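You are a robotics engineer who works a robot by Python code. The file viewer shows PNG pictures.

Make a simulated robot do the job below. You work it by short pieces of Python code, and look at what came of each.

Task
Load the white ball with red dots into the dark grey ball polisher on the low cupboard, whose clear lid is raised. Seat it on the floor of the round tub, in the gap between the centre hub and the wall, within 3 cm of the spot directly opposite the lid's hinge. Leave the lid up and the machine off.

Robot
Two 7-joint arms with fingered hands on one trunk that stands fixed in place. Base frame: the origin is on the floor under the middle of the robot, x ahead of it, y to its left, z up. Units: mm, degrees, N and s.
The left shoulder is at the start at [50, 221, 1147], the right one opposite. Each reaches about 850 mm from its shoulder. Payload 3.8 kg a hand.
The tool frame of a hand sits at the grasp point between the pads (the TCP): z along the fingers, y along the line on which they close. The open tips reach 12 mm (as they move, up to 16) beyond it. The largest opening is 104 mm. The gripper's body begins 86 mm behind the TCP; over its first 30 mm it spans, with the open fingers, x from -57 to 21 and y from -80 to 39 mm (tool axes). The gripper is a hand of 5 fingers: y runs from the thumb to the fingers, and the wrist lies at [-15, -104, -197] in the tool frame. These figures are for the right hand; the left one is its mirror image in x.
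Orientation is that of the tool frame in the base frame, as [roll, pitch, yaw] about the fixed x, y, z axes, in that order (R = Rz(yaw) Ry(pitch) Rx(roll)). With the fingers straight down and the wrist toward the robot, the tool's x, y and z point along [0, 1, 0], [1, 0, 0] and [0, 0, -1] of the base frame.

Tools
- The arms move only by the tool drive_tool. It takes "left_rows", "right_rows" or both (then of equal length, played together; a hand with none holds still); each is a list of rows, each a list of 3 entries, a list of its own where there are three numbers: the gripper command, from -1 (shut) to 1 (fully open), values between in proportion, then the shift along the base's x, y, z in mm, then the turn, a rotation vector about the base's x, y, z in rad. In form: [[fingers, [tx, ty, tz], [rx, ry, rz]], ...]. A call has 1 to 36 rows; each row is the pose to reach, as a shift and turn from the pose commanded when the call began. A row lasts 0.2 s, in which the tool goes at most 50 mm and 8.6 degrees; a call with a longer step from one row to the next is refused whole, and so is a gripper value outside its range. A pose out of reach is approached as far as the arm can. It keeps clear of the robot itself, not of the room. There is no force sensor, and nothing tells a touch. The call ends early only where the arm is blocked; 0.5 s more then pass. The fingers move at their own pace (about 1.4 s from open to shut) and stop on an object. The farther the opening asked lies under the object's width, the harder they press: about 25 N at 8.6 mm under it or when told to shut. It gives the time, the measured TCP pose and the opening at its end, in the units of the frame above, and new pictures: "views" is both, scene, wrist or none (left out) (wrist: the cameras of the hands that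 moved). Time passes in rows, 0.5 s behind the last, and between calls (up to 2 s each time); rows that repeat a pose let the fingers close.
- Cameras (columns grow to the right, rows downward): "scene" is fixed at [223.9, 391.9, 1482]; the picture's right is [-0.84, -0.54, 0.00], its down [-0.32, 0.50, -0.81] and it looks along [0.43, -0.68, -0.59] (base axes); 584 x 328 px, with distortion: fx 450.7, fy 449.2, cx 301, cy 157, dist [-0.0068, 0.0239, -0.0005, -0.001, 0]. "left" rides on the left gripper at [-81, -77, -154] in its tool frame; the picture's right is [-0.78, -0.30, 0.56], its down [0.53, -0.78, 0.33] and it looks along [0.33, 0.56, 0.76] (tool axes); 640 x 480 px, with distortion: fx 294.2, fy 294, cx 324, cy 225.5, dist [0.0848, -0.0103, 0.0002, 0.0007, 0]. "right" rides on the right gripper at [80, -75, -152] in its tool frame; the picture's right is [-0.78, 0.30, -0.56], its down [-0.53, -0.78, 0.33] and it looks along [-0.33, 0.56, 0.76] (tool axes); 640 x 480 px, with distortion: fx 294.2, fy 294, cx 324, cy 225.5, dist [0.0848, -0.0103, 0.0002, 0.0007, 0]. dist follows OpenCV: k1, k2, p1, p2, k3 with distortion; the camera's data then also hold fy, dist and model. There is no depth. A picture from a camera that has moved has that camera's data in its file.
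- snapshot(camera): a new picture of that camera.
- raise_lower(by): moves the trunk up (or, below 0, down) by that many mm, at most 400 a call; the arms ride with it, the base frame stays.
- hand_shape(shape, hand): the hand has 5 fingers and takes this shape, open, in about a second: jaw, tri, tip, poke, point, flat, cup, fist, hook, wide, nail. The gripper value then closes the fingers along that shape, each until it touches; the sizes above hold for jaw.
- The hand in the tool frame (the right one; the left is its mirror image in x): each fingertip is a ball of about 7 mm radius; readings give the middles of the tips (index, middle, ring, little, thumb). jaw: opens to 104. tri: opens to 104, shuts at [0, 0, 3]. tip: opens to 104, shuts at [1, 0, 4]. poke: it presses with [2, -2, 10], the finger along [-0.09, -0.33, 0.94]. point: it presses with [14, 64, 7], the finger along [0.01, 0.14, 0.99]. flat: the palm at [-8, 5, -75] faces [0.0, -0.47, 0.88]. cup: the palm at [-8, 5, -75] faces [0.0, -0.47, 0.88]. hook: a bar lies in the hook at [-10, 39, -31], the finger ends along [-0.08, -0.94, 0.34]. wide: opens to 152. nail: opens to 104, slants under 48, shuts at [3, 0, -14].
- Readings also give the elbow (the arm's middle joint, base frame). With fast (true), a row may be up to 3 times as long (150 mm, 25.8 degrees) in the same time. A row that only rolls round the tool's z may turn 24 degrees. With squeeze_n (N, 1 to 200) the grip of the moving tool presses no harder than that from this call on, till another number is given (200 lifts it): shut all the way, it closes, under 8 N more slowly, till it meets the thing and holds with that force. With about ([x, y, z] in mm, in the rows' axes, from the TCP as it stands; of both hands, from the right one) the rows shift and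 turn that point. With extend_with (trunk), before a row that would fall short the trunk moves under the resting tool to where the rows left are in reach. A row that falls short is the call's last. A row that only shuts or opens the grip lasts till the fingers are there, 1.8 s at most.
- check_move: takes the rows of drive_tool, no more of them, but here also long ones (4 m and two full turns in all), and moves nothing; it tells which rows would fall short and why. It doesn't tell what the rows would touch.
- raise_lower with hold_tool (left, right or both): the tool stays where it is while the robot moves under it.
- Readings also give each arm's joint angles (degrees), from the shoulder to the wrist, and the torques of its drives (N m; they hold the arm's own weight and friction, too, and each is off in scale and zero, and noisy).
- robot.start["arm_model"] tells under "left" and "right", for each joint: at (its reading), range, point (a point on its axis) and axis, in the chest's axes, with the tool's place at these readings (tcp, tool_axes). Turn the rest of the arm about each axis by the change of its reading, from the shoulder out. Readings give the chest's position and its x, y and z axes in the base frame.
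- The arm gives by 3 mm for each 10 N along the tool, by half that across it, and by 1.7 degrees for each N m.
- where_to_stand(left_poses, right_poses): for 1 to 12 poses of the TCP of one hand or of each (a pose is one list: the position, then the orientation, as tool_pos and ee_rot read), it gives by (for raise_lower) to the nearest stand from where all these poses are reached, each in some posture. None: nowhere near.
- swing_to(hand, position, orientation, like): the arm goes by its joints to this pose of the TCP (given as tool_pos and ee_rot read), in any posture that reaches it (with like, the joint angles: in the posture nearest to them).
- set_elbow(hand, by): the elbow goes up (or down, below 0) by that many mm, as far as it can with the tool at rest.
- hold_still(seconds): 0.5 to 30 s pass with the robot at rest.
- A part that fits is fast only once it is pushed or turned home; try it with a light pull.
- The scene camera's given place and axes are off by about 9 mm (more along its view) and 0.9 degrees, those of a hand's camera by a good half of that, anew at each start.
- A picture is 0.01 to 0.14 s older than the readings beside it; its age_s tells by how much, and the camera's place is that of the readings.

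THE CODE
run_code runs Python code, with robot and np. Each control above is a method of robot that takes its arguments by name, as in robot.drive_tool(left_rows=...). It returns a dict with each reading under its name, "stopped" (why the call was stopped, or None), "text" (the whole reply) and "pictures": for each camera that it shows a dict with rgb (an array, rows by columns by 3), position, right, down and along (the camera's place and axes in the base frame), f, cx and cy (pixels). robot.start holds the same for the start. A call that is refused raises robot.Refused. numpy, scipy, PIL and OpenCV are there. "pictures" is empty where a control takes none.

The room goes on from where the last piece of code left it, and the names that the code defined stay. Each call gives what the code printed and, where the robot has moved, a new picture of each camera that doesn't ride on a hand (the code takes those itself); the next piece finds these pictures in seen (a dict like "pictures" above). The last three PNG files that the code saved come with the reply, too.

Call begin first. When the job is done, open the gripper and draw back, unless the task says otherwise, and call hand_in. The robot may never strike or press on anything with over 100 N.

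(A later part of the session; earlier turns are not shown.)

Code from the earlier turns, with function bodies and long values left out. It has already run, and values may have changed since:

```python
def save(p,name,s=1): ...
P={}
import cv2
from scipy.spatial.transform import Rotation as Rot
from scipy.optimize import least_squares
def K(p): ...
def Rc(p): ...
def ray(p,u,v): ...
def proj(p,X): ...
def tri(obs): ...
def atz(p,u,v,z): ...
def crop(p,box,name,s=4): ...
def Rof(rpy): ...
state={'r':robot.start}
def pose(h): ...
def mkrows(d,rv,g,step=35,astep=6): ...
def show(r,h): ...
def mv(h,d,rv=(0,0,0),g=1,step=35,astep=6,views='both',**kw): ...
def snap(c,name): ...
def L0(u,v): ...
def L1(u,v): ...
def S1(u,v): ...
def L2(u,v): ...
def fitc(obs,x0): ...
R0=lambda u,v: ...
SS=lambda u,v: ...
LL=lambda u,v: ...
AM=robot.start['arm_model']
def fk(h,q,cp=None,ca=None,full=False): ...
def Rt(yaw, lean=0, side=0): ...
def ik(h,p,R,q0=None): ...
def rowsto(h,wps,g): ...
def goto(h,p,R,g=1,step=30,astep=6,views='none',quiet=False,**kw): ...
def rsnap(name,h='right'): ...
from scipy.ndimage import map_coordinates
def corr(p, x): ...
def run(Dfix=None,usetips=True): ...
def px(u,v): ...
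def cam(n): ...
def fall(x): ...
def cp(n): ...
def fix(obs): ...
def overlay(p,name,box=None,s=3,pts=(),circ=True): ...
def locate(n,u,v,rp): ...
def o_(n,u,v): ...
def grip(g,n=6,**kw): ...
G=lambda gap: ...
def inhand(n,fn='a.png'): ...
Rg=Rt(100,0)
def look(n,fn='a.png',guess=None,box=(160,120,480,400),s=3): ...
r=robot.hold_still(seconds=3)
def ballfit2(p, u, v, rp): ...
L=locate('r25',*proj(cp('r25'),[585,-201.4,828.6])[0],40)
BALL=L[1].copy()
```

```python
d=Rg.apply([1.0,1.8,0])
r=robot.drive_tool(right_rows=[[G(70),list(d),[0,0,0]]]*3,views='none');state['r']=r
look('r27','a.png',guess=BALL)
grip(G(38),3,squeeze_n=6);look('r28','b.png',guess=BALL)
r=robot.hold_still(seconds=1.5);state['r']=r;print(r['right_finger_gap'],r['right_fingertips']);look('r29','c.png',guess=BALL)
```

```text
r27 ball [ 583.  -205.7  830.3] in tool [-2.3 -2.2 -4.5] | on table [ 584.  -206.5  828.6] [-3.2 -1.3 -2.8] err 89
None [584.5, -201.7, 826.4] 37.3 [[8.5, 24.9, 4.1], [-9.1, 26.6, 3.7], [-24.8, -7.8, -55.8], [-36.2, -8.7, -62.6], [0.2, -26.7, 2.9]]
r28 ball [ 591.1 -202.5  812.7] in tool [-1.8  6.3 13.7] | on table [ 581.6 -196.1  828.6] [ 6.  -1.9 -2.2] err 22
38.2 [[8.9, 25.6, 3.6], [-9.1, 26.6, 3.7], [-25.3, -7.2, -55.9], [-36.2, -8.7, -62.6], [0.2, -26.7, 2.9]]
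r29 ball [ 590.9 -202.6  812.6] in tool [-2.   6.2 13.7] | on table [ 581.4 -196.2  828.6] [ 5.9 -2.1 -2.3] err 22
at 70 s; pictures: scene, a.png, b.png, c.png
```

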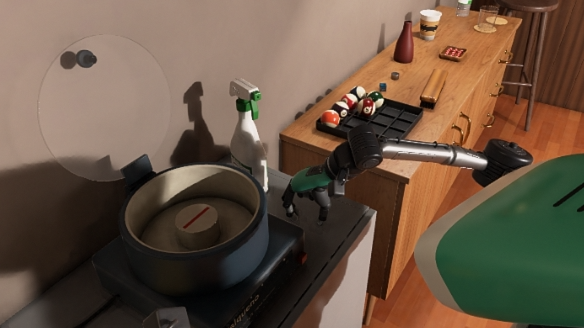

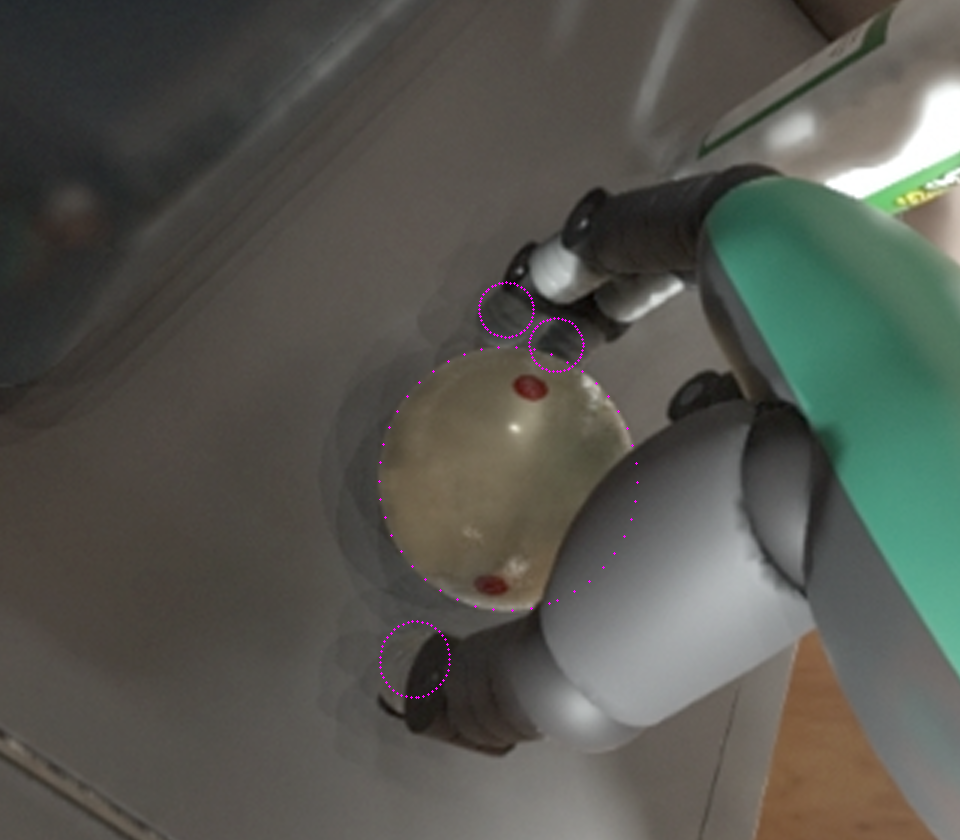

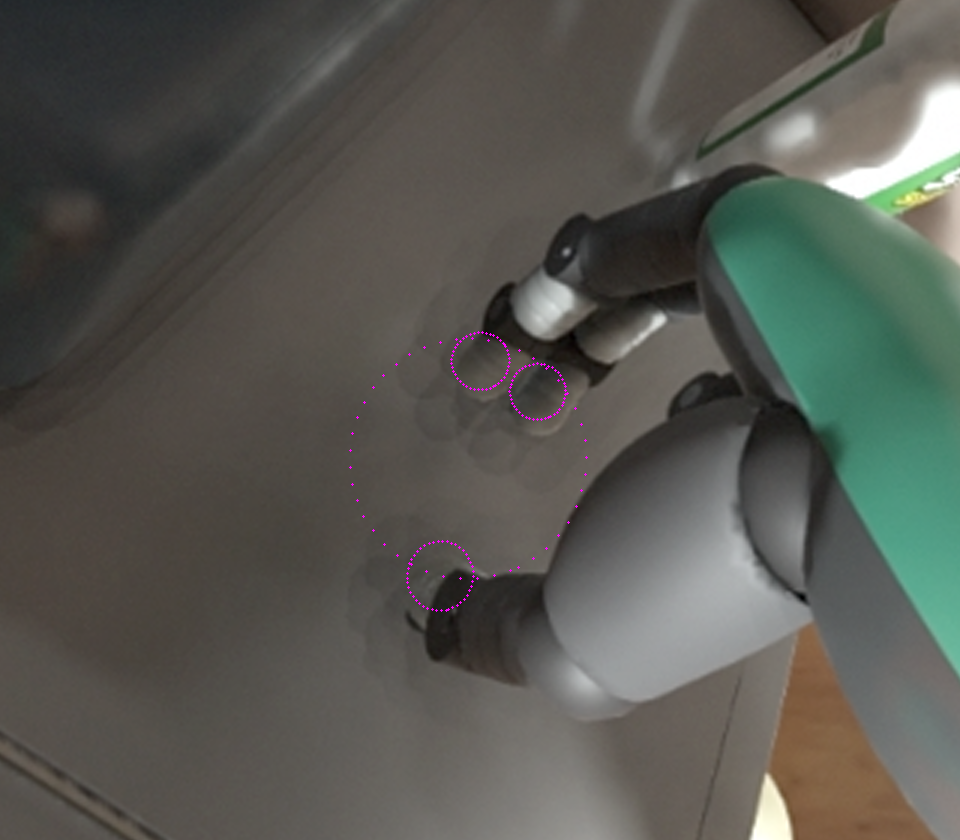

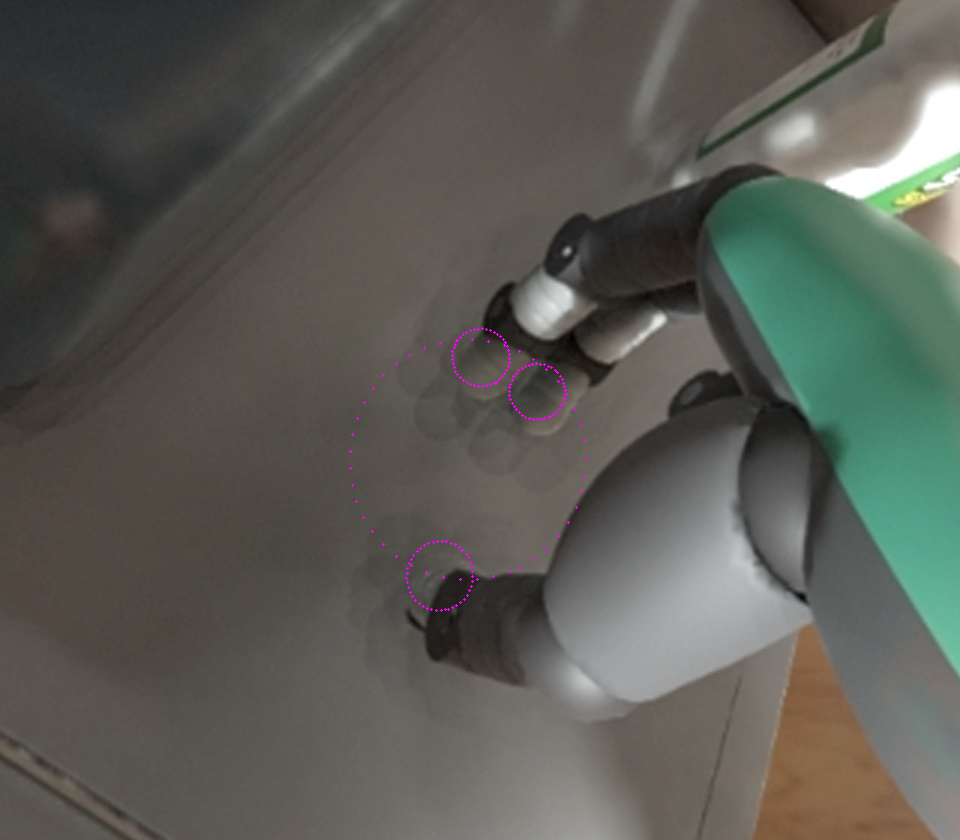

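```python
save(P['r28'],'a.png',1.5)
save(rsnap('r30'),'b.png',1.5)
save(snap('scene','scene11'),'c.png',2)
```

```text
at 72 s; pictures: a.png, b.png, c.png
```

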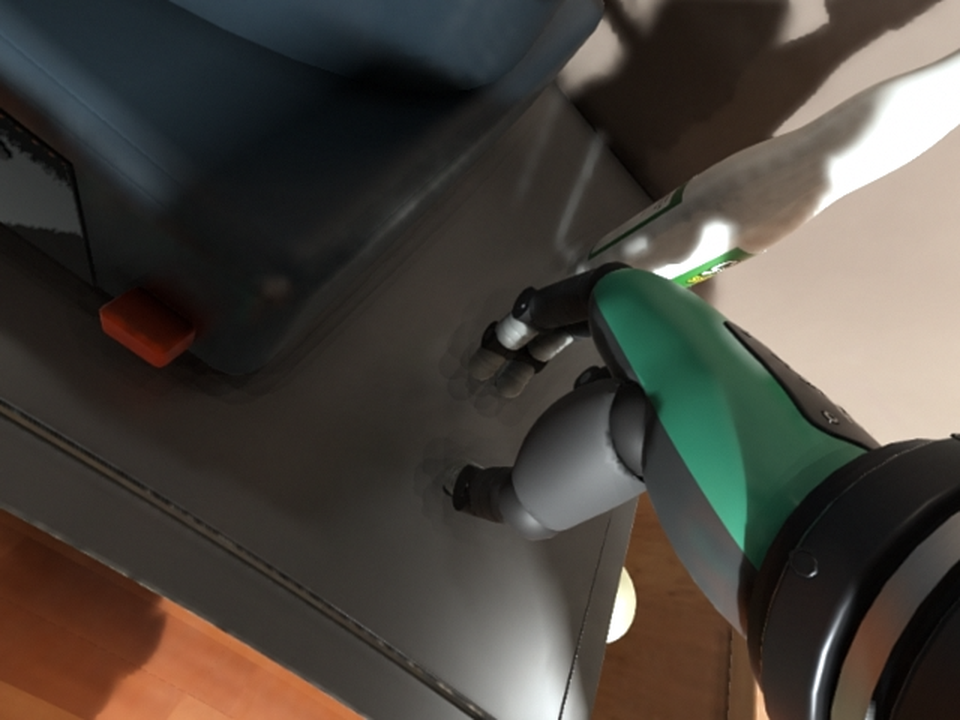

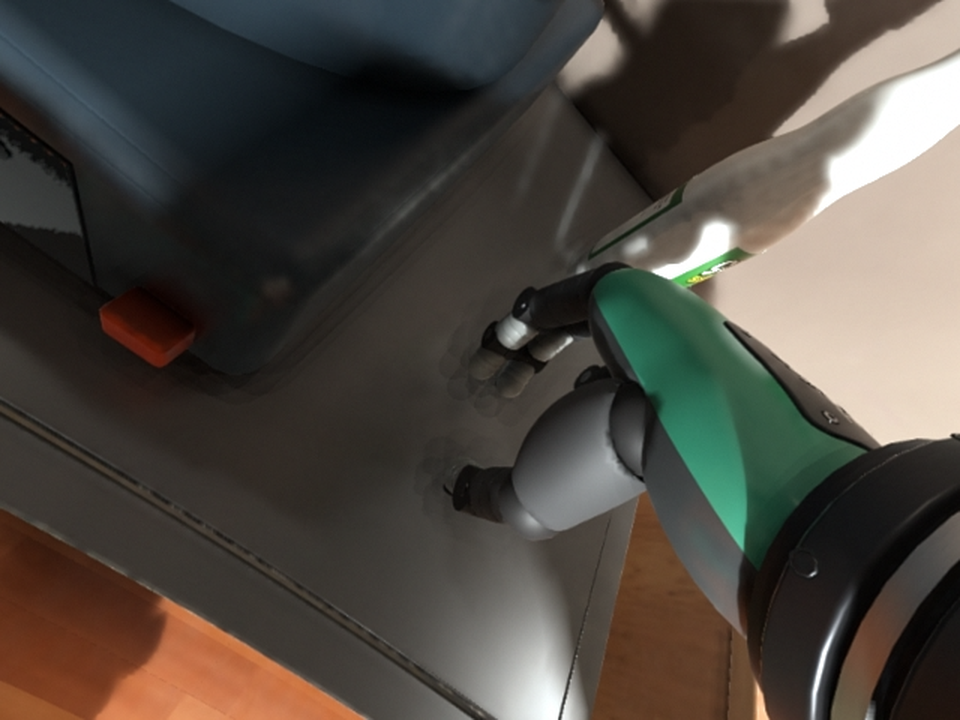

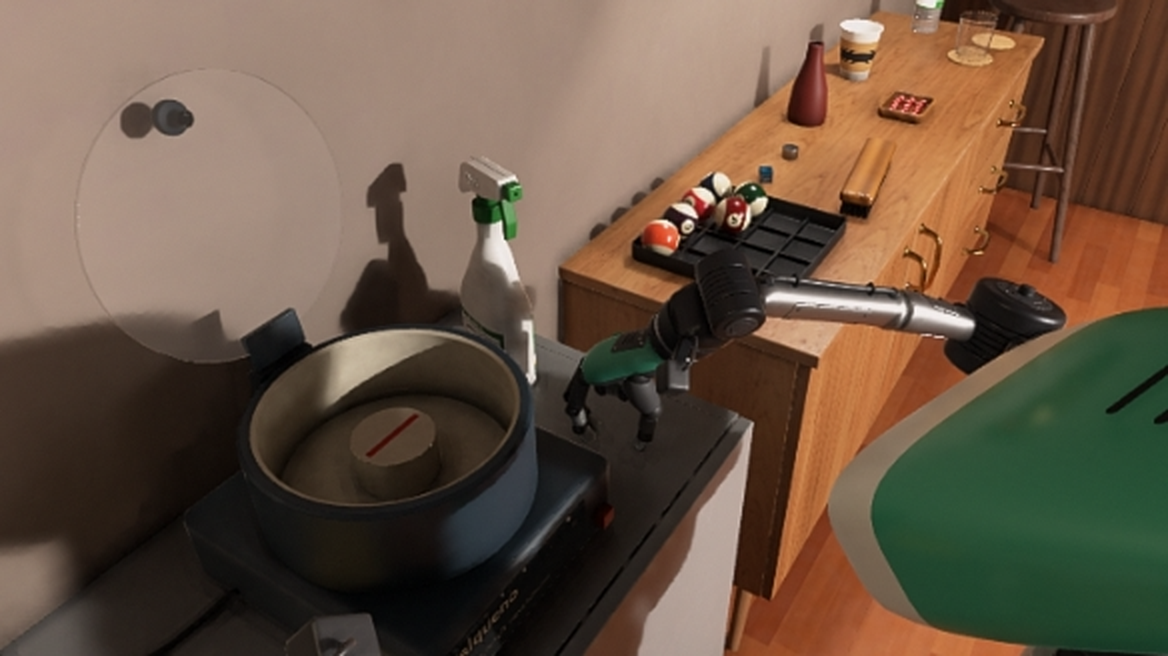

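```python
goto('right',[570,-215,920],Rt(100),g=G(70),quiet=True)
goto('right',[500,-470,920],Rt(90),g=G(70),quiet=True);robot.hold_still(seconds=0.5);save(rsnap('r31'),'a.png',1.5)
goto('right',[380,-480,880],Rt(90),g=G(70));robot.hold_still(seconds=0.5);save(rsnap('r32'),'b.png',1.5)
```

```text
None [572.0, -214.0, 918.6] [-179.8, 0.0, 100.2] 68.5
None [498.6, -471.3, 922.6] [179.9, -0.4, 90.2] 68.5
t 77.2 stopped None
   tool_pos [379.0, -481.6, 876.9]
   ee_rot [179.8, 0.4, 89.8]
   finger_gap 68.9
   joint angles [98.4, 130.6, -64.2, 126.5, 106.7, -60.2, -1.3]
   elbow [-50.8, -458.4, 1023.6]
   fingertips [[9.2, 41.0, 4.5], [-8.4, 42.3, 4.1], [-25.3, -7.2, -55.9], [-36.2, -8.7, -62.6], [-0.4, -43.9, 2.7]]
   joint torques [-0.66, 2.99, 7.66, -2.53, -0.12, 0.64, 0.04]
   chest [76.6, 0.2, 986.2]
at 78 s; pictures: scene, a.png, b.png
```

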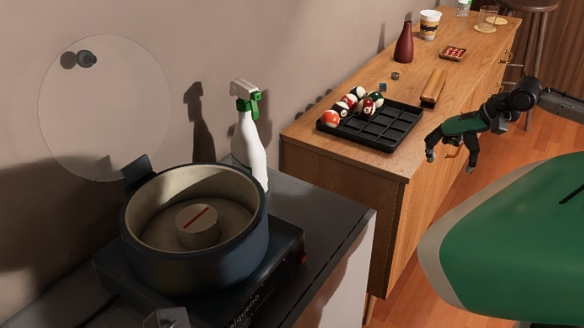

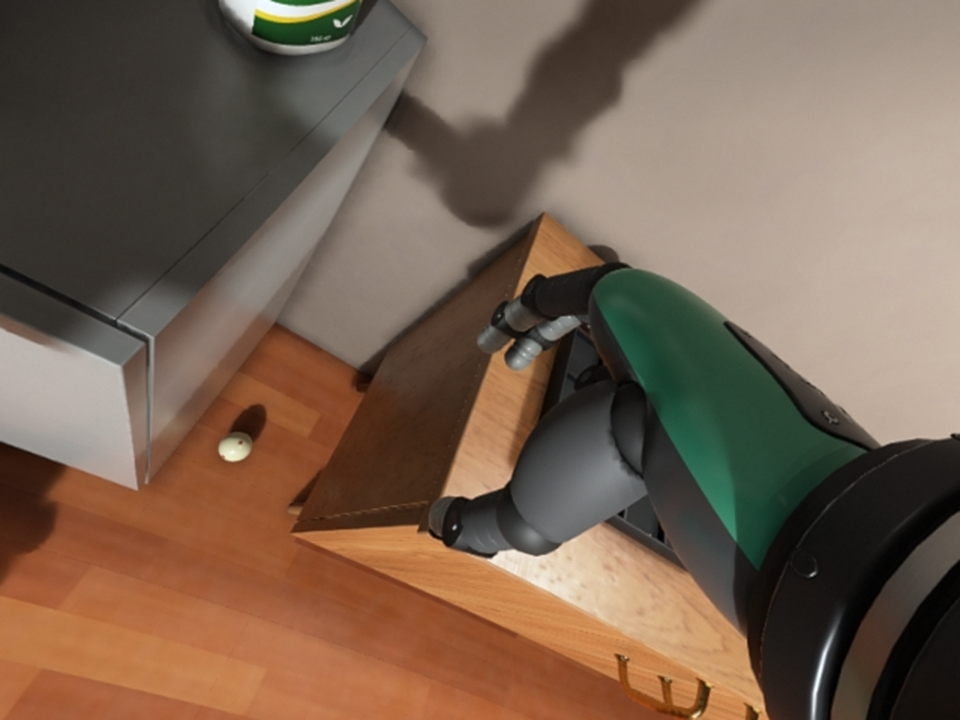

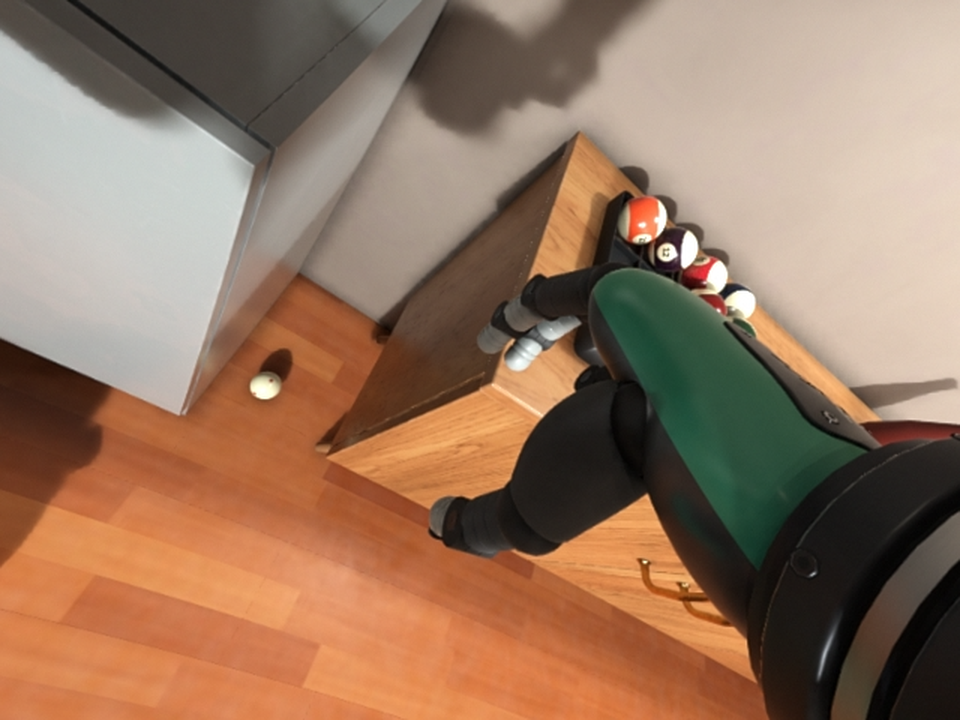

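```python
o1=o_('r31',235,447);o2=o_('r32',265.5,386)
print(tri([o1,o2]),atz(*o1,28.6),atz(*o2,28.6))
FB=atz(*o1,28.6)
for nm,a,b in [('side top back',(545,212),(579,131)),('side bottom front',(293,534),(327,457)),('cup bottom front',(138,489),(184,415)),('cup top front',(156,337),(275,148)),('orange',None,None)]:
    if a: print(nm,tri([o_('r31',*a),o_('r32',*b)]))
print('wall foot',atz(*o_('r31',275,322),0),atz(*o_('r31',360,370),0))
for pitch in [0,-15,-30,-45]:
    for yaw in [60,90,120]:
        e=(Rot.from_euler('y',pitch,degrees=True)*Rof([180,0,yaw])).as_euler('xyz',degrees=True)
        print(pitch,yaw,robot.where_to_stand(right_poses=[list(map(float,FB))+list(map(float,e))])['text'])
print(robot.check_move(right_rows=rowsto('right',[(FB+[0,0,300],Rt(90,-25)),(FB,Rt(90,-25))],0))['text'])
# longest reach of the arm
rg=np.array(AM['right']['range'])
for tp_ in [[0,0,0],[14,64,7],[0,-35,3]]:
    def f(q):
        a,b,pts=fk('right',q,full=True);return -np.linalg.norm(a+b@np.array(tp_)-pts[1])
    from scipy.optimize import minimize
    s=minimize(f,[40,20,0,10,0,0,0],bounds=rg);print(tp_,-s.fun,s.x.round())
```

```text
(array([ 612.87279241, -421.67700306,    3.194472  ]), [0.2, 0.2]) [ 608.17308751 -420.67711229   28.6       ] [ 605.08240166 -421.14959854   28.6       ]
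side top back (array([ 903.09900062, -556.68854361,  734.01402523]), [1.0, 1.0])
side bottom front (array([ 491.69325598, -571.20355337,  197.46755323]), [1.4, 1.4])
cup bottom front (array([ 481.97310258, -334.62483253,   73.96475799]), [3.0, 3.0])
cup top front (array([ 501.12022214, -329.72833545,  794.29084344]), [0.7, 0.7])
wall foot [ 897.42528044 -336.26180147    0.        ] [ 899.63887191 -565.86382263    0.        ]
0 60 by: None
0 90 by: None
0 120 by: None
-15 60 by: None
-15 90 by: None
-15 120 by: None
-30 60 by: None
-30 90 by: None
-30 120 by: None
-45 60 by: None
-45 90 by: None
-45 120 by: None
right hand would fall short: row 1, 2 (row 1: joint 7 at its end (1 is at the shoulder); short by 58.0 mm and 2.0 degrees; no clear posture reaches the last pose from here; with extend_with the robot looks for a place from which the rows are in reach)
right fingertips at the last pose, as now bent (base frame): [[648.0, -410.0, 43.0], [649.0, -428.0, 44.0], [580.0, -444.0, 77.0], [575.0, -455.0, 82.0], [572.0, -419.0, 9.0]]
[0, 0, 0] 846.568514449458 [ 54. -23.  32.  11. -10.   5. -18.]
[14, 64, 7] 889.1777574681063 [ 40.  19.   0.  11. -54.  -8.  30.]
[0, -35, 3] 835.3321897638904 [ 40.  20.   0.  11.  -4.  13. -12.]
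at 78 s; pictures: scene
```

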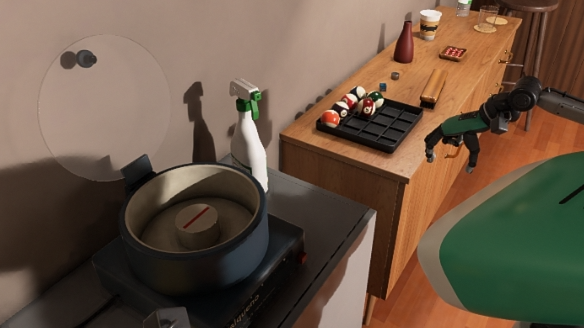

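```python
def reach(p,h='right'):
    sh=np.array([150,-221 if h=='right' else 221,885]);d=np.array(p)-sh;d=d/np.linalg.norm(d)
    out=[]
    a=np.array([15,104,197.]);a/=np.linalg.norm(a)
    R1=Rot.align_vectors([d],[a])[0]
    for ang in range(0,360,60):
        R=Rot.from_rotvec(d*np.radians(ang))*R1
        t=robot.where_to_stand(**{h+'_poses':[list(map(float,p))+list(map(float,R.as_euler('xyz',degrees=True)))]})['text']
        if 'None' not in t: return (ang,t)
    return None
for x,y in [(150,-330),(250,-330),(300,-221),(350,-400),(450,-421),(607,-421)]:
    for z in [30,60,100,150,200,250,300]:
        o=reach([x,y,z])
        if o: print(x,y,'lowest z',z,o);break
    else: print(x,y,'none')
```

```text
150 -330 lowest z 200 (0, 'by: 0.0')
250 -330 lowest z 200 (0, 'by: 0.0')
300 -221 lowest z 200 (0, 'by: 0.0')
350 -400 lowest z 250 (0, 'by: 0.0')
450 -421 lowest z 300 (0, 'by: 0.0')
607 -421 none
at 78 s; pictures: scene
```

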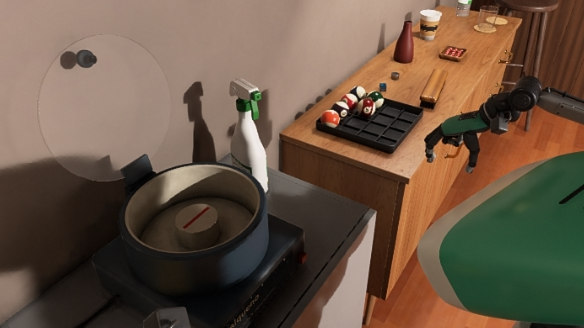

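```python
goto('right',[400,-470,930],Rt(90),g=G(70),quiet=True)
r=robot.raise_lower(by=-74);state['r']=r;print(r['text'])
print('shoulder',fk('right',r['right_joint angles'],full=True)[2][1])
save(rsnap('r33'),'a.png',1.5);save(rsnap('l3','left'),'b.png',1.5)
```

```text
None [400.7, -468.2, 930.7] [-179.6, 0.1, 89.8] 68.9
t: 80.1
left_tool_pos: [497.7, 360.5, 939.7]
left_ee_rot: [179.9, -0.2, 90.0]
left_finger_gap: 103.7
left_shape: jaw
left_fingertips: [[-6.2, 58.0, 2.5], [10.9, 59.2, 3.6], [28.1, 59.9, -0.6], [43.4, 57.0, -19.7], [-0.9, -58.7, 2.2]]
left_joint angles: [99.9, 70.8, -12.3, 113.5, 82.5, -115.5, 29.1]
left_joint torques: [5.76, 3.64, 3.88, 0.06, -0.27, 0.65, 0.05]
left_elbow: [257.3, 497.3, 859.4]
right_tool_pos: [399.6, -468.9, 858.2]
right_ee_rot: [-180.0, 0.1, 89.8]
right_finger_gap: 68.9
right_shape: tri
right_fingertips: [[9.2, 41.0, 4.5], [-8.4, 42.3, 4.1], [-25.3, -7.2, -55.9], [-36.2, -8.7, -62.6], [-0.4, -43.9, 2.7]]
right_joint angles: [101.4, 133.1, -46.3, 122.6, 118.3, -69.3, -1.2]
right_joint torques: [-1.46, 3.56, 6.94, -3.19, -0.16, 0.77, 0.07]
right_elbow: [-12.7, -447.9, 953.8]
trunk travel left (down, up): [-1.0, 455.0]
chest position: [117.1, 0.4, 890.8]
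chest axes: [[0.8601, 0.0001, -0.5102], [0.0, 1.0, 0.0001], [0.5102, -0.0001, 0.8601]]
shoulder [ 151.35337255 -220.5960495   870.69426488]
at 80 s; pictures: scene, a.png, b.png
```

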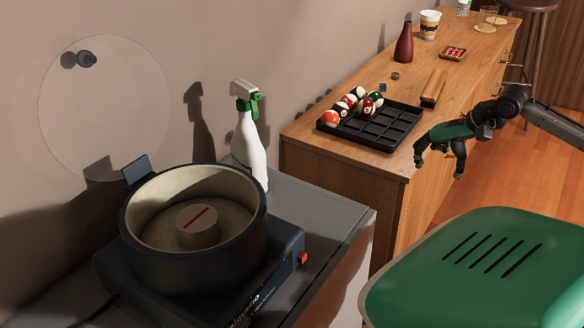

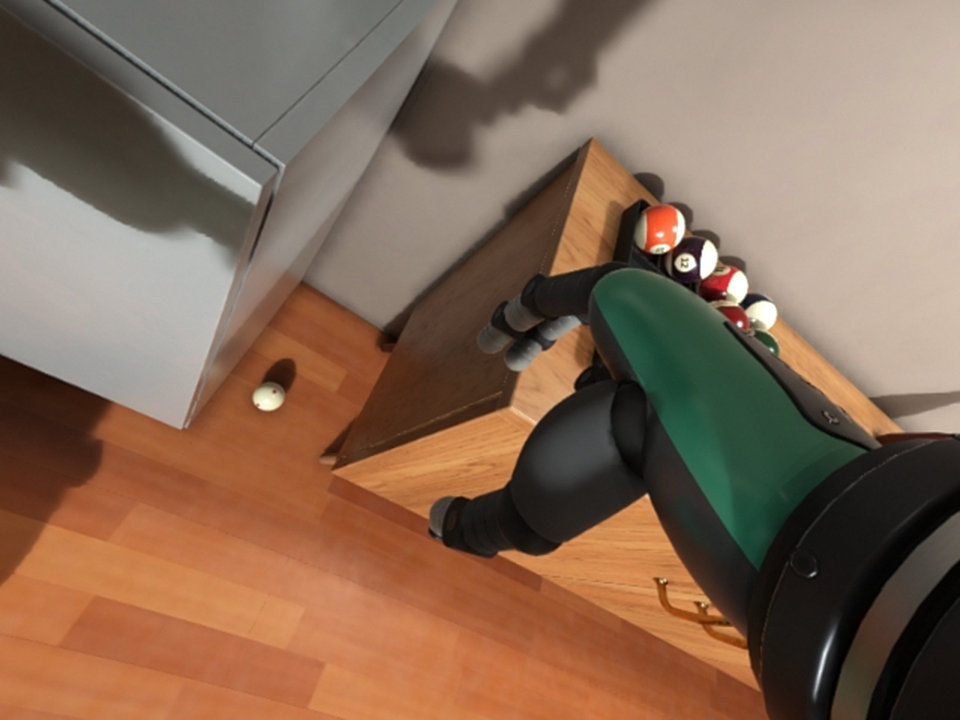

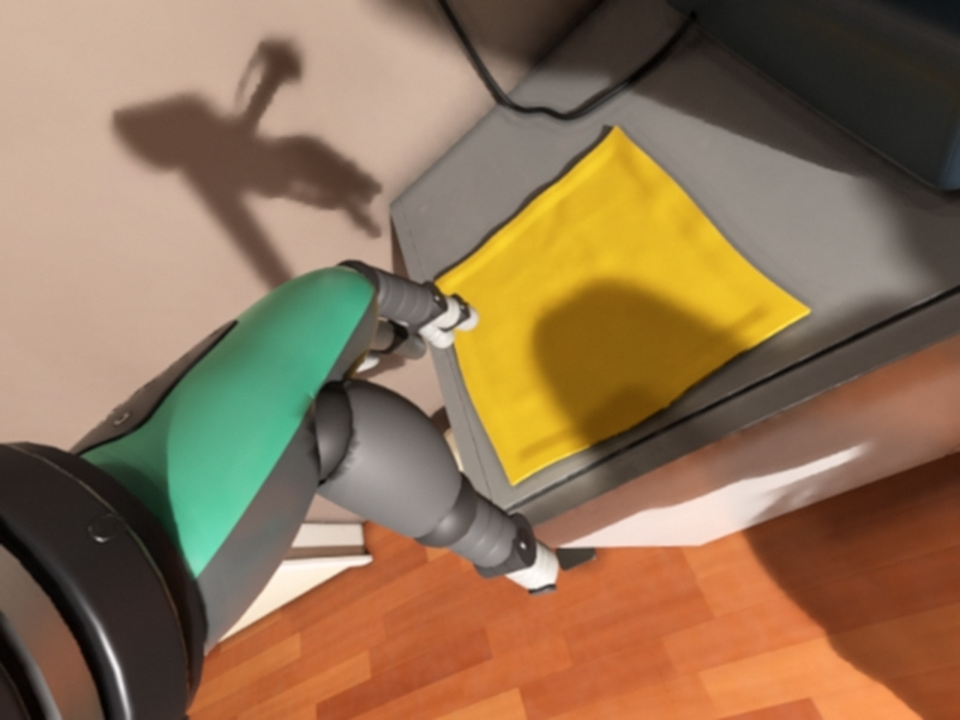

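```python
SH=np.array([151.4,-220.6,870.7])
def reach(p,h='right',angs=range(0,360,45)):
    d=np.array(p)-SH;d=d/np.linalg.norm(d)
    a=np.array([15,104,197.]);a/=np.linalg.norm(a)
    R1=Rot.align_vectors([d],[a])[0];out=[]
    for ang in angs:
        R=Rot.from_rotvec(d*np.radians(ang))*R1
        t=robot.where_to_stand(**{h+'_poses':[list(map(float,p))+list(map(float,R.as_euler('xyz',degrees=True)))]})['text']
        if 'None' not in t: out.append(ang)
    return out
for x,y in [(150,-300),(150,-350),(150,-400),(230,-300),(230,-350),(280,-221),(300,-280),(330,-221),(350,-400),(450,-421),(607,-421)]:
    for z in [30,40,50,60,80,100,130,160,200,250,300]:
        o=reach([x,y,z])
        if o: print(x,y,'lowest z',z,o);break
    else: print(x,y,'none')
r=goto('right',[370,-430,800],Rt(90,25),g=G(70));robot.hold_still(seconds=0.5);save(rsnap('r34'),'a.png',1.5)
```

```text
150 -300 lowest z 100 [0, 225, 270]
150 -350 lowest z 80 [0, 45, 90, 135, 180, 225, 270, 315]
150 -400 lowest z 80 [0, 45, 90, 135, 180, 225, 270, 315]
230 -300 lowest z 80 [0, 90, 135, 180, 225, 270, 315]
230 -350 lowest z 80 [0, 45, 90, 135, 180, 225, 270, 315]
280 -221 lowest z 80 [135, 180, 225, 270, 315]
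300 -280 lowest z 80 [0, 45, 90, 135, 180, 225, 270, 315]
330 -221 lowest z 80 [0, 45, 90, 135, 180, 225, 270, 315]
350 -400 lowest z 100 [0, 45, 90, 135, 180, 225, 270, 315]
450 -421 lowest z 160 [0, 45, 90, 135, 180, 225, 270, 315]
607 -421 lowest z 250 [0, 45, 90, 135, 180, 225, 270, 315]
t 81.5 stopped None
   tool_pos [371.4, -427.4, 799.1]
   ee_rot [-154.8, 0.1, 90.2]
   finger_gap 68.9
   joint angles [85.2, 127.3, -39.1, 125.2, 117.3, -82.6, 8.2]
   elbow [37.7, -464.3, 985.2]
   fingertips [[9.2, 41.0, 4.5], [-8.4, 42.3, 4.1], [-25.3, -7.2, -55.9], [-36.2, -8.7, -62.6], [-0.4, -43.9, 2.7]]
   joint torques [0.86, 6.08, 7.03, -3.94, -0.17, 0.18, 0.05]
   chest [118.2, -0.4, 890.2]
at 82 s; pictures: scene, a.png
```

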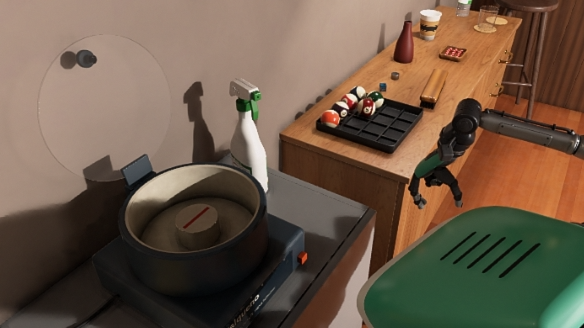

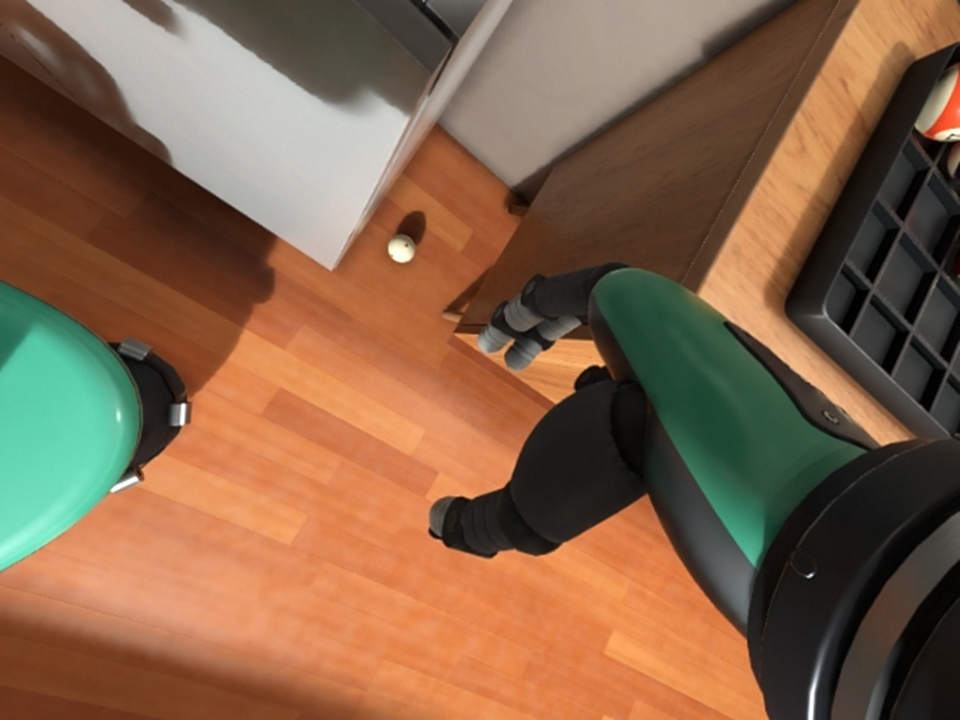

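```python
for q in [(190,412),(140,350),(125,485)]: print('foot',atz(*o_('r34',*q),20).round(0))
def camR(along,up=(0,0,1),h='right'):
    # tool orientation that points the wrist camera along a direction
    a=np.array([-0.33,0.56,0.76]);u=-np.array([-0.53,-0.78,0.33])
    if h=='left': a=a*[-1,1,1];u=u*[-1,1,1]
    return Rot.align_vectors([np.array(along)/np.linalg.norm(along),up],[a,u],weights=[1e3,1])[0]
for yaw in [60,30,0,-20]:
    print(yaw,robot.check_move(right_rows=rowsto('right',[([330,-520,760],Rt(yaw,0))],0))['text'].split('\n')[0])
goto('right',[330,-520,760],Rt(60,0),g=G(70),quiet=True)
goto('right',[300,-560,760],Rt(10,0),g=G(70));robot.hold_still(seconds=0.5);save(rsnap('r35'),'a.png',1.5)
```

```text
foot [ 131. -280.   20.]
foot [ 189. -161.   20.]
foot [ -15. -269.   20.]
60 every row is in reach
30 every row is in reach
0 every row is in reach
-20 every row is in reach
None [329.7, -522.7, 759.0] [-179.9, -0.3, 60.1] 68.9
t 86.1 stopped None
   tool_pos [300.3, -559.4, 762.0]
   ee_rot [179.9, -0.1, 9.8]
   finger_gap 68.9
   joint angles [122.8, 139.0, -71.9, 138.4, 67.0, -95.8, 74.6]
   elbow [-50.3, -436.0, 871.4]
   fingertips [[9.2, 41.0, 4.5], [-8.4, 42.3, 4.1], [-25.3, -7.2, -55.9], [-36.2, -8.7, -62.6], [-0.4, -43.9, 2.7]]
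   joint torques [-3.52, -0.2, 7.17, -1.73, -0.81, 0.09, 0.09]
   chest [118.4, -0.5, 890.3]
at 87 s; pictures: scene, a.png
```

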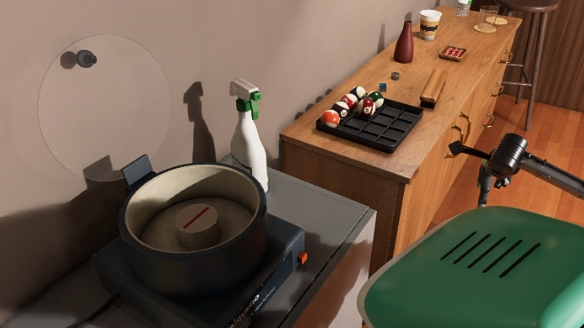

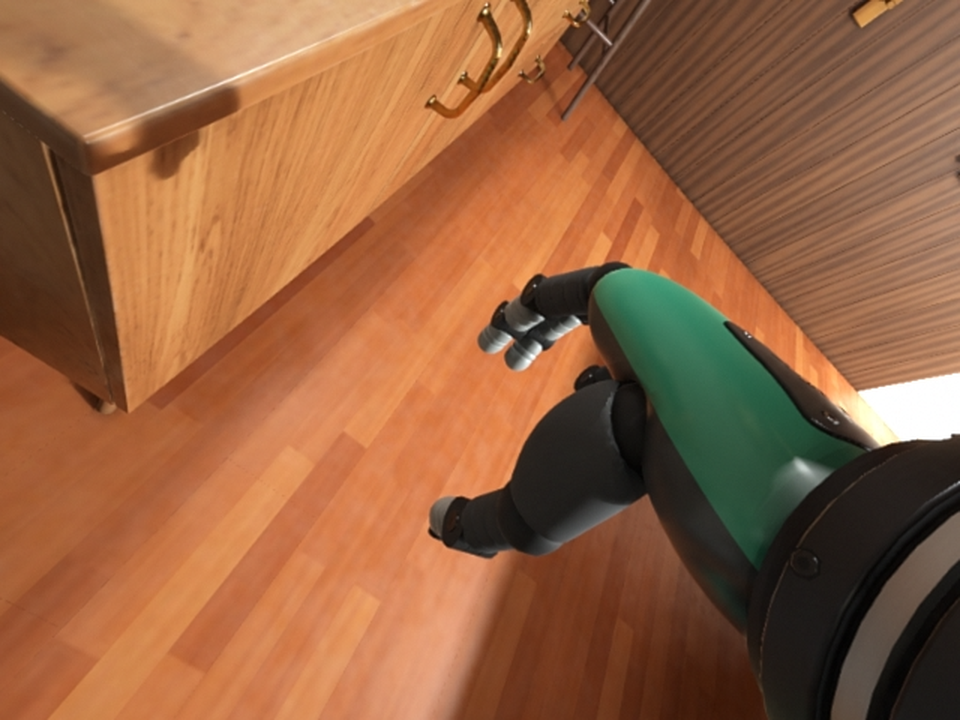

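```python
print(robot.check_move(right_rows=rowsto('right',[([320,-540,720],Rt(80,0)),([250,-480,500],Rt(130,0)),([200,-480,400],Rt(180,0))],0))['text'])
goto('right',[320,-540,720],Rt(80,0),g=G(70),quiet=True)
goto('right',[250,-480,500],Rt(130,0),g=G(70));robot.hold_still(seconds=0.5);save(rsnap('r36'),'a.png',1.5)
goto('right',[200,-480,400],Rt(180,0),g=G(70));robot.hold_still(seconds=0.5);save(rsnap('r37'),'b.png',1.5)
```

```text
right hand would fall short: row 2, 3 (row 2: joint 2 at its end (1 is at the shoulder); short by 234.0 mm and 49.0 degrees; another posture of the arm reaches the last pose; with extend_with the robot looks for a place from which the rows are in reach)
right fingertips at the last pose, as now bent (base frame): [[191.0, -439.0, 395.0], [209.0, -438.0, 395.0], [225.0, -487.0, 454.0], [236.0, -489.0, 461.0], [200.0, -523.0, 396.0]]
None [318.6, -540.3, 718.6] [179.9, 0.3, 80.2] 68.9
t 90.2 stopped None
   tool_pos [318.4, -539.0, 717.5]
   ee_rot [179.9, 0.4, 81.0]
   finger_gap 68.9
   joint angles [156.5, 146.8, -90.4, 128.6, 84.5, -87.2, -11.0]
   elbow [-34.5, -406.1, 739.5]
   fingertips [[9.2, 41.0, 4.5], [-8.4, 42.3, 4.1], [-25.3, -7.2, -55.9], [-36.2, -8.7, -62.6], [-0.4, -43.9, 2.7]]
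   joint torques [-3.51, -5.15, 6.22, 1.91, -0.07, 0.75, 0.04]
   chest [117.5, 0.8, 892.3]
t 91.3 stopped None
   tool_pos [318.5, -540.1, 715.1]
   ee_rot [-179.9, 0.3, 81.5]
   finger_gap 68.9
   joint angles [151.5, 146.8, -89.2, 128.4, 87.2, -83.4, -11.2]
   elbow [-41.8, -404.5, 754.3]
   fingertips [[9.2, 41.0, 4.5], [-8.4, 42.3, 4.1], [-25.3, -7.2, -55.9], [-36.2, -8.7, -62.6], [-0.4, -43.9, 2.7]]
   joint torques [-2.99, -4.4, 6.82, 1.44, -0.05, 0.74, -0.01]
   chest [118.7, -0.1, 890.7]
at 92 s; pictures: scene, a.png, b.png
```

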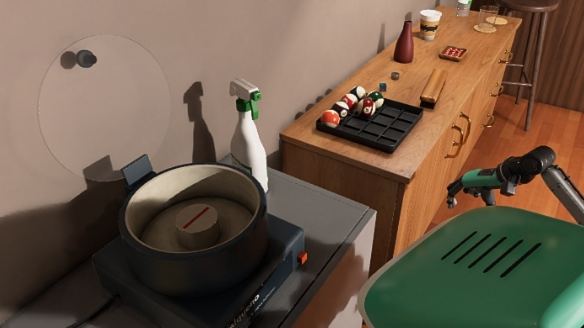

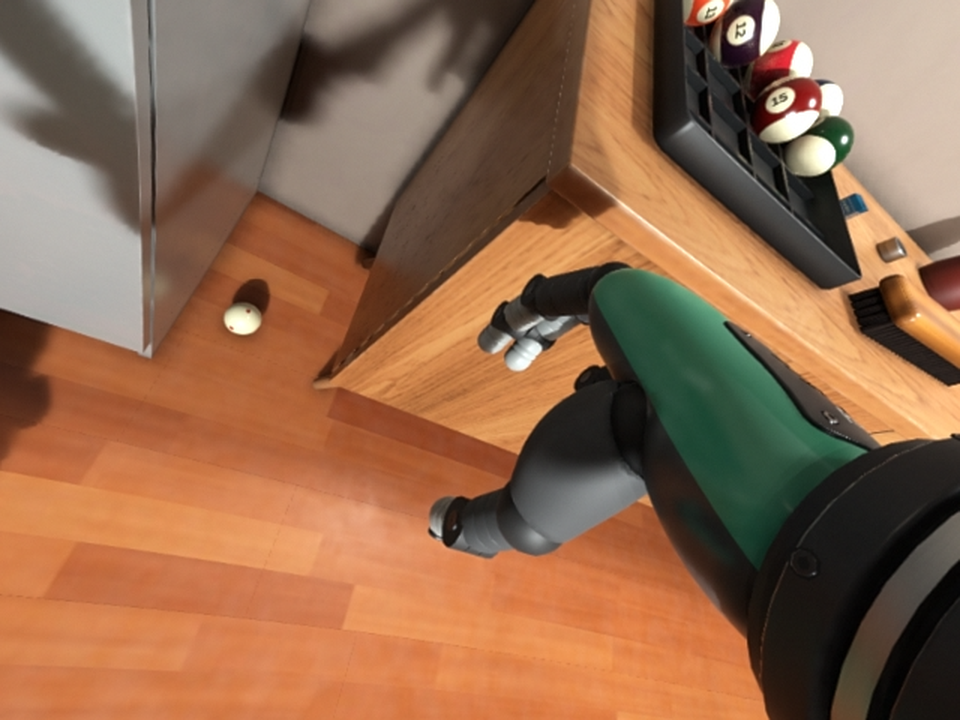

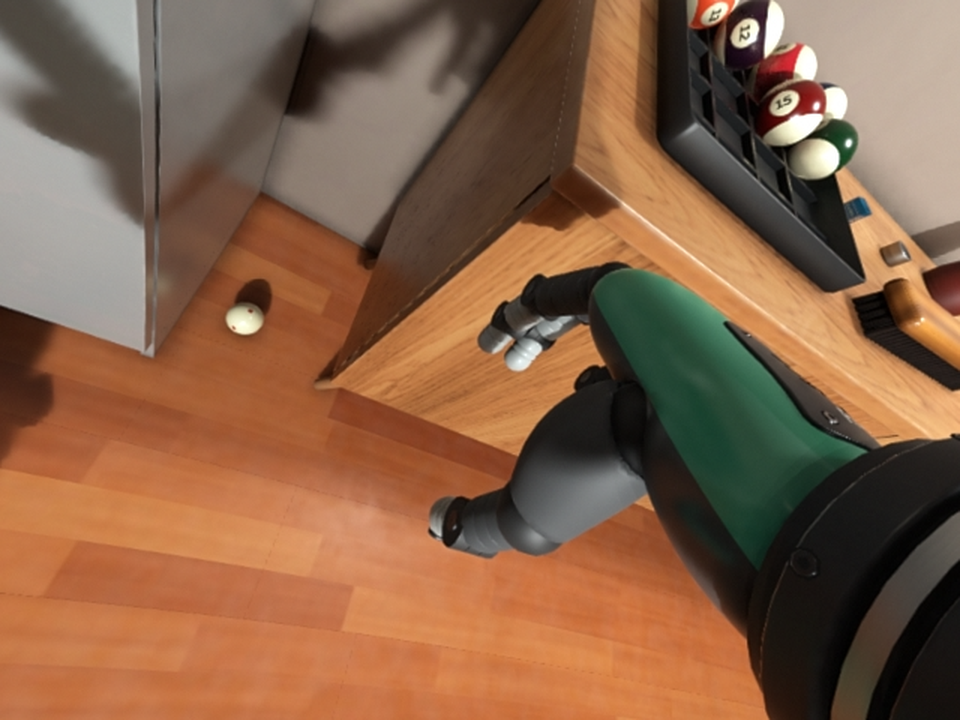

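```python
def ikall(h,p,R,n=25,seed=0,margin=5):
    rg=np.array(AM[h]['range']);rng=np.random.default_rng(seed);out=[]
    for i in range(n):
        q0=rng.uniform(rg[:,0]*0.6,rg[:,1]*0.6)
        q,e=ik(h,np.array(p,float),R,q0)
        if e<1: out.append(q)
    return out
for p,R in [([250,-520,500],Rt(130,0)),([250,-560,600],Rt(90,-30)),([200,-450,300],Rt(160,0))]:
    print(p)
    for q in ikall('right',p,R,8): print('  ',q,fk('right',q,full=True)[2][3].round())
def pathinfo(q0,q1,n=8):
    for t in np.linspace(0,1,n+1):
        q=np.array(q0)*(1-t)+np.array(q1)*t;a,b,pts=fk('right',q,full=True)
        print('   tcp',a.round(),'wrist',pts[5].round(),'elbow',pts[3].round(),'cam',(a+b@[80,-75,-152]).round())
```

```text
[250, -520, 500]
   [   9.   11.   75.  107. -114.  115.   91.] [  56. -305.  606.]
   [   9.   11.   75.  107.   66. -115.  -89.] [  56. -305.  606.]
   [-54.  38.  60. 107. -62.  60.  90.] [ -59. -421.  836.]
   [-27.  25.  63. 107. -84.  82.  97.] [ -54. -369.  724.]
   [-66.  43.  61. 107. -50.  52.  83.] [ -43. -439.  879.]
   [   4.   13.   73.  107.   70. -111.  -87.] [  36. -314.  618.]
   [  46.  123.  -93.  107. -157.  -42. -150.] [ 116. -482. 1000.]
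[250, -560, 600]
   [  31.    7.  106.  112.   74. -115.  -67.] [ 146. -285.  584.]
   [-50.  13.  67. 112. -34.  48.  90.] [-120. -313.  814.]
   [-37.   9.  72. 112. -51.  56. 101.] [-106. -295.  754.]
   [-66.  21.  62. 112.  -7.  42.  69.] [-110. -350.  887.]
   [-66.  21.  62. 112.  -7.  42.  69.] [-110. -350.  887.]
   [  68.  137. -119.  112. -124.  -60. -157.] [  23. -439. 1018.]
[200, -450, 300]
   [  30.   -3.   86.   84. -164.  115.   27.] [ 152. -235.  577.]
   [  32.   -3.   87.   84.   14. -115. -155.] [ 161. -235.  578.]
   [-32.  53.  14.  84. -59.  51.  50.] [  15. -459.  767.]
   [-28.  43.  20.  84. -72.  59.  55.] [  -9. -428.  739.]
   [-36.  69.  -0.  84. -29.  40.  35.] [  69. -494.  802.]
   [  2.  86. -55.  84.   9.  38.  11.] [ 147. -511.  823.]
at 92 s; pictures: none, as the robot has not moved
```

```python
def chk(wps,h='right',g=0):
    t=robot.check_move(**{h+'_rows':rowsto(h,wps,g)})['text'];ok=t.startswith('every row')
    if not ok: print(t.split('\n')[0])
    return ok
def go(p,R,g,**kw):
    if not chk([(p,R)]): raise RuntimeError('not in reach')
    r=goto('right',p,R,g=g,quiet=True,**kw);print('    q',r['right_joint angles'],'elbow',r['right_elbow'],'chest',r['chest position'])
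    if r['stopped'] or np.linalg.norm(np.array(r['right_tool_pos'])-p)>8: raise RuntimeError('short: '+r['text'][:300])
    return r
go([250,-720,720],Rt(70,0),G(70))
go([190,-800,660],Rt(70,0),G(70))
Rh=Rt(110,0)
for q in ikall('right',[170,-620,430],Rh,8): print('  ',q,fk('right',q,full=True)[2][3].round())
```

```text
None [250.3, -720.5, 719.7] [-179.8, -0.3, 70.2] 68.9
    q [148.9, 135.9, -83.6, 90.0, 86.8, -83.5, -29.0] elbow [-16.4, -446.9, 787.4] chest [117.7, 0.2, 894.1]
None [191.2, -798.9, 658.4] [179.9, -0.3, 69.6] 68.9
    q [150.2, 129.8, -86.3, 62.7, 89.3, -79.9, -50.1] elbow [10.2, -465.2, 791.1] chest [117.8, -0.8, 889.6]
   [  28.   19.  100.   80. -145.  115.   71.] [ 134. -345.  603.]
   [  28.   19.  100.   80.   35. -115. -109.] [ 134. -345.  603.]
   [-50.  41.  49.  80. -45.  55.  76.] [ -48. -430.  817.]
   [-30.  29.  60.  80. -74.  70.  87.] [ -53. -386.  738.]
   [-66.  52.  44.  80. -18.  47.  61.] [ -13. -465.  868.]
   [-63.  50.  45.  80. -24.  48.  65.] [ -21. -459.  860.]
   [  38.  104. -107.   80. -127.  -58. -159.] [ 138. -512.  911.]
at 95 s; pictures: scene
```

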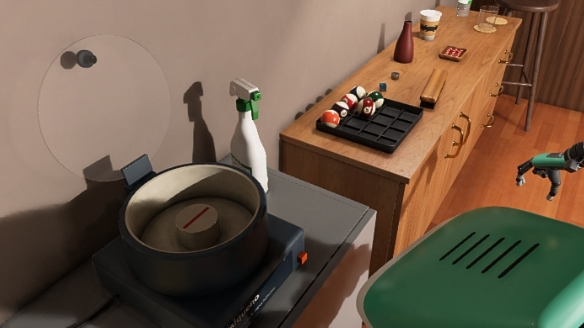

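```python
q0=state['r']['right_joint angles']
for q1 in [[20,65,45,70,90,-60,-50],[30,70,35,65,89,-60,-50],[25,60,30,60,80,-30,-50]]:
    print(q1);pathinfo(q0,q1)
```

```text
[20, 65, 45, 70, 90, -60, -50]
   tcp [ 191. -800.  659.] wrist [  86. -778.  855.] elbow [   8. -465.  791.] cam [ 147. -699.  811.]
   tcp [ 233. -833.  785.] wrist [ 132. -770.  974.] elbow [  23. -485.  850.] cam [ 186. -701.  909.]
   tcp [ 319. -827.  877.] wrist [ 209. -744. 1053.] elbow [  58. -499.  892.] cam [ 254. -681.  976.]
   tcp [ 420. -792.  921.] wrist [ 294. -711. 1087.] elbow [ 102. -508.  912.] cam [ 330. -650. 1004.]
   tcp [ 512. -745.  920.] wrist [ 369. -683. 1080.] elbow [ 146. -513.  908.] cam [ 398. -618.  998.]
   tcp [ 577. -702.  886.] wrist [ 422. -668. 1044.] elbow [ 179. -514.  883.] cam [ 446. -594.  966.]
   tcp [ 609. -677.  834.] wrist [ 445. -668.  987.] elbow [ 193. -511.  845.] cam [ 469. -586.  919.]
   tcp [ 603. -680.  772.] wrist [ 434. -685.  919.] elbow [ 185. -505.  801.] cam [ 463. -595.  864.]
   tcp [ 558. -710.  711.] wrist [ 385. -711.  853.] elbow [ 153. -495.  763.] cam [ 426. -620.  809.]
[30, 70, 35, 65, 89, -60, -50]
   tcp [ 191. -800.  659.] wrist [  86. -778.  855.] elbow [   8. -465.  791.] cam [ 147. -699.  811.]
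   tcp [ 225. -834.  775.] wrist [ 124. -773.  965.] elbow [  21. -484.  846.] cam [ 180. -703.  902.]
   tcp [ 298. -835.  864.] wrist [ 191. -752. 1042.] elbow [  52. -497.  887.] cam [ 239. -690.  967.]
   tcp [ 390. -811.  914.] wrist [ 268. -726. 1081.] elbow [  92. -506.  910.] cam [ 309. -665.  999.]
   tcp [ 478. -774.  923.] wrist [ 341. -701. 1084.] elbow [ 133. -512.  912.] cam [ 376. -638. 1001.]
   tcp [ 548. -736.  900.] wrist [ 398. -685. 1057.] elbow [ 168. -514.  895.] cam [ 428. -616.  978.]
   tcp [ 591. -710.  855.] wrist [ 431. -683. 1009.] elbow [ 189. -513.  864.] cam [ 460. -605.  938.]
   tcp [ 603. -702.  797.] wrist [ 437. -693.  946.] elbow [ 192. -509.  825.] cam [ 468. -607.  886.]
   tcp [ 579. -718.  733.] wrist [ 410. -713.  879.] elbow [ 175. -502.  785.] cam [ 449. -624.  830.]
[25, 60, 30, 60, 80, -30, -50]
   tcp [ 191. -800.  659.] wrist [  86. -778.  855.] elbow [   8. -465.  791.] cam [ 147. -699.  811.]
   tcp [ 235. -848.  778.] wrist [ 136. -775.  964.] elbow [  27. -486.  848.] cam [ 192. -710.  897.]
   tcp [ 325. -857.  866.] wrist [ 215. -756. 1033.] elbow [  65. -501.  888.] cam [ 267. -702.  953.]
   tcp [ 433. -838.  908.] wrist [ 304. -731. 1056.] elbow [ 112. -510.  905.] cam [ 352. -681.  971.]
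   tcp [ 533. -804.  901.] wrist [ 384. -708. 1038.] elbow [ 157. -514.  897.] cam [ 429. -656.  952.]
   tcp [ 606. -771.  857.] wrist [ 441. -693.  986.] elbow [ 191. -513.  869.] cam [ 487. -635.  905.]
   tcp [ 641. -754.  786.] wrist [ 466. -690.  910.] elbow [ 206. -507.  825.] cam [ 516. -624.  838.]
   tcp [ 630. -762.  699.] wrist [ 454. -698.  821.] elbow [ 197. -497.  777.] cam [ 512. -629.  759.]
   tcp [ 566. -794.  609.] wrist [ 398. -714.  733.] elbow [ 164. -482.  734.] cam [ 468. -650.  678.]
at 95 s; pictures: none, as the robot has not moved
```

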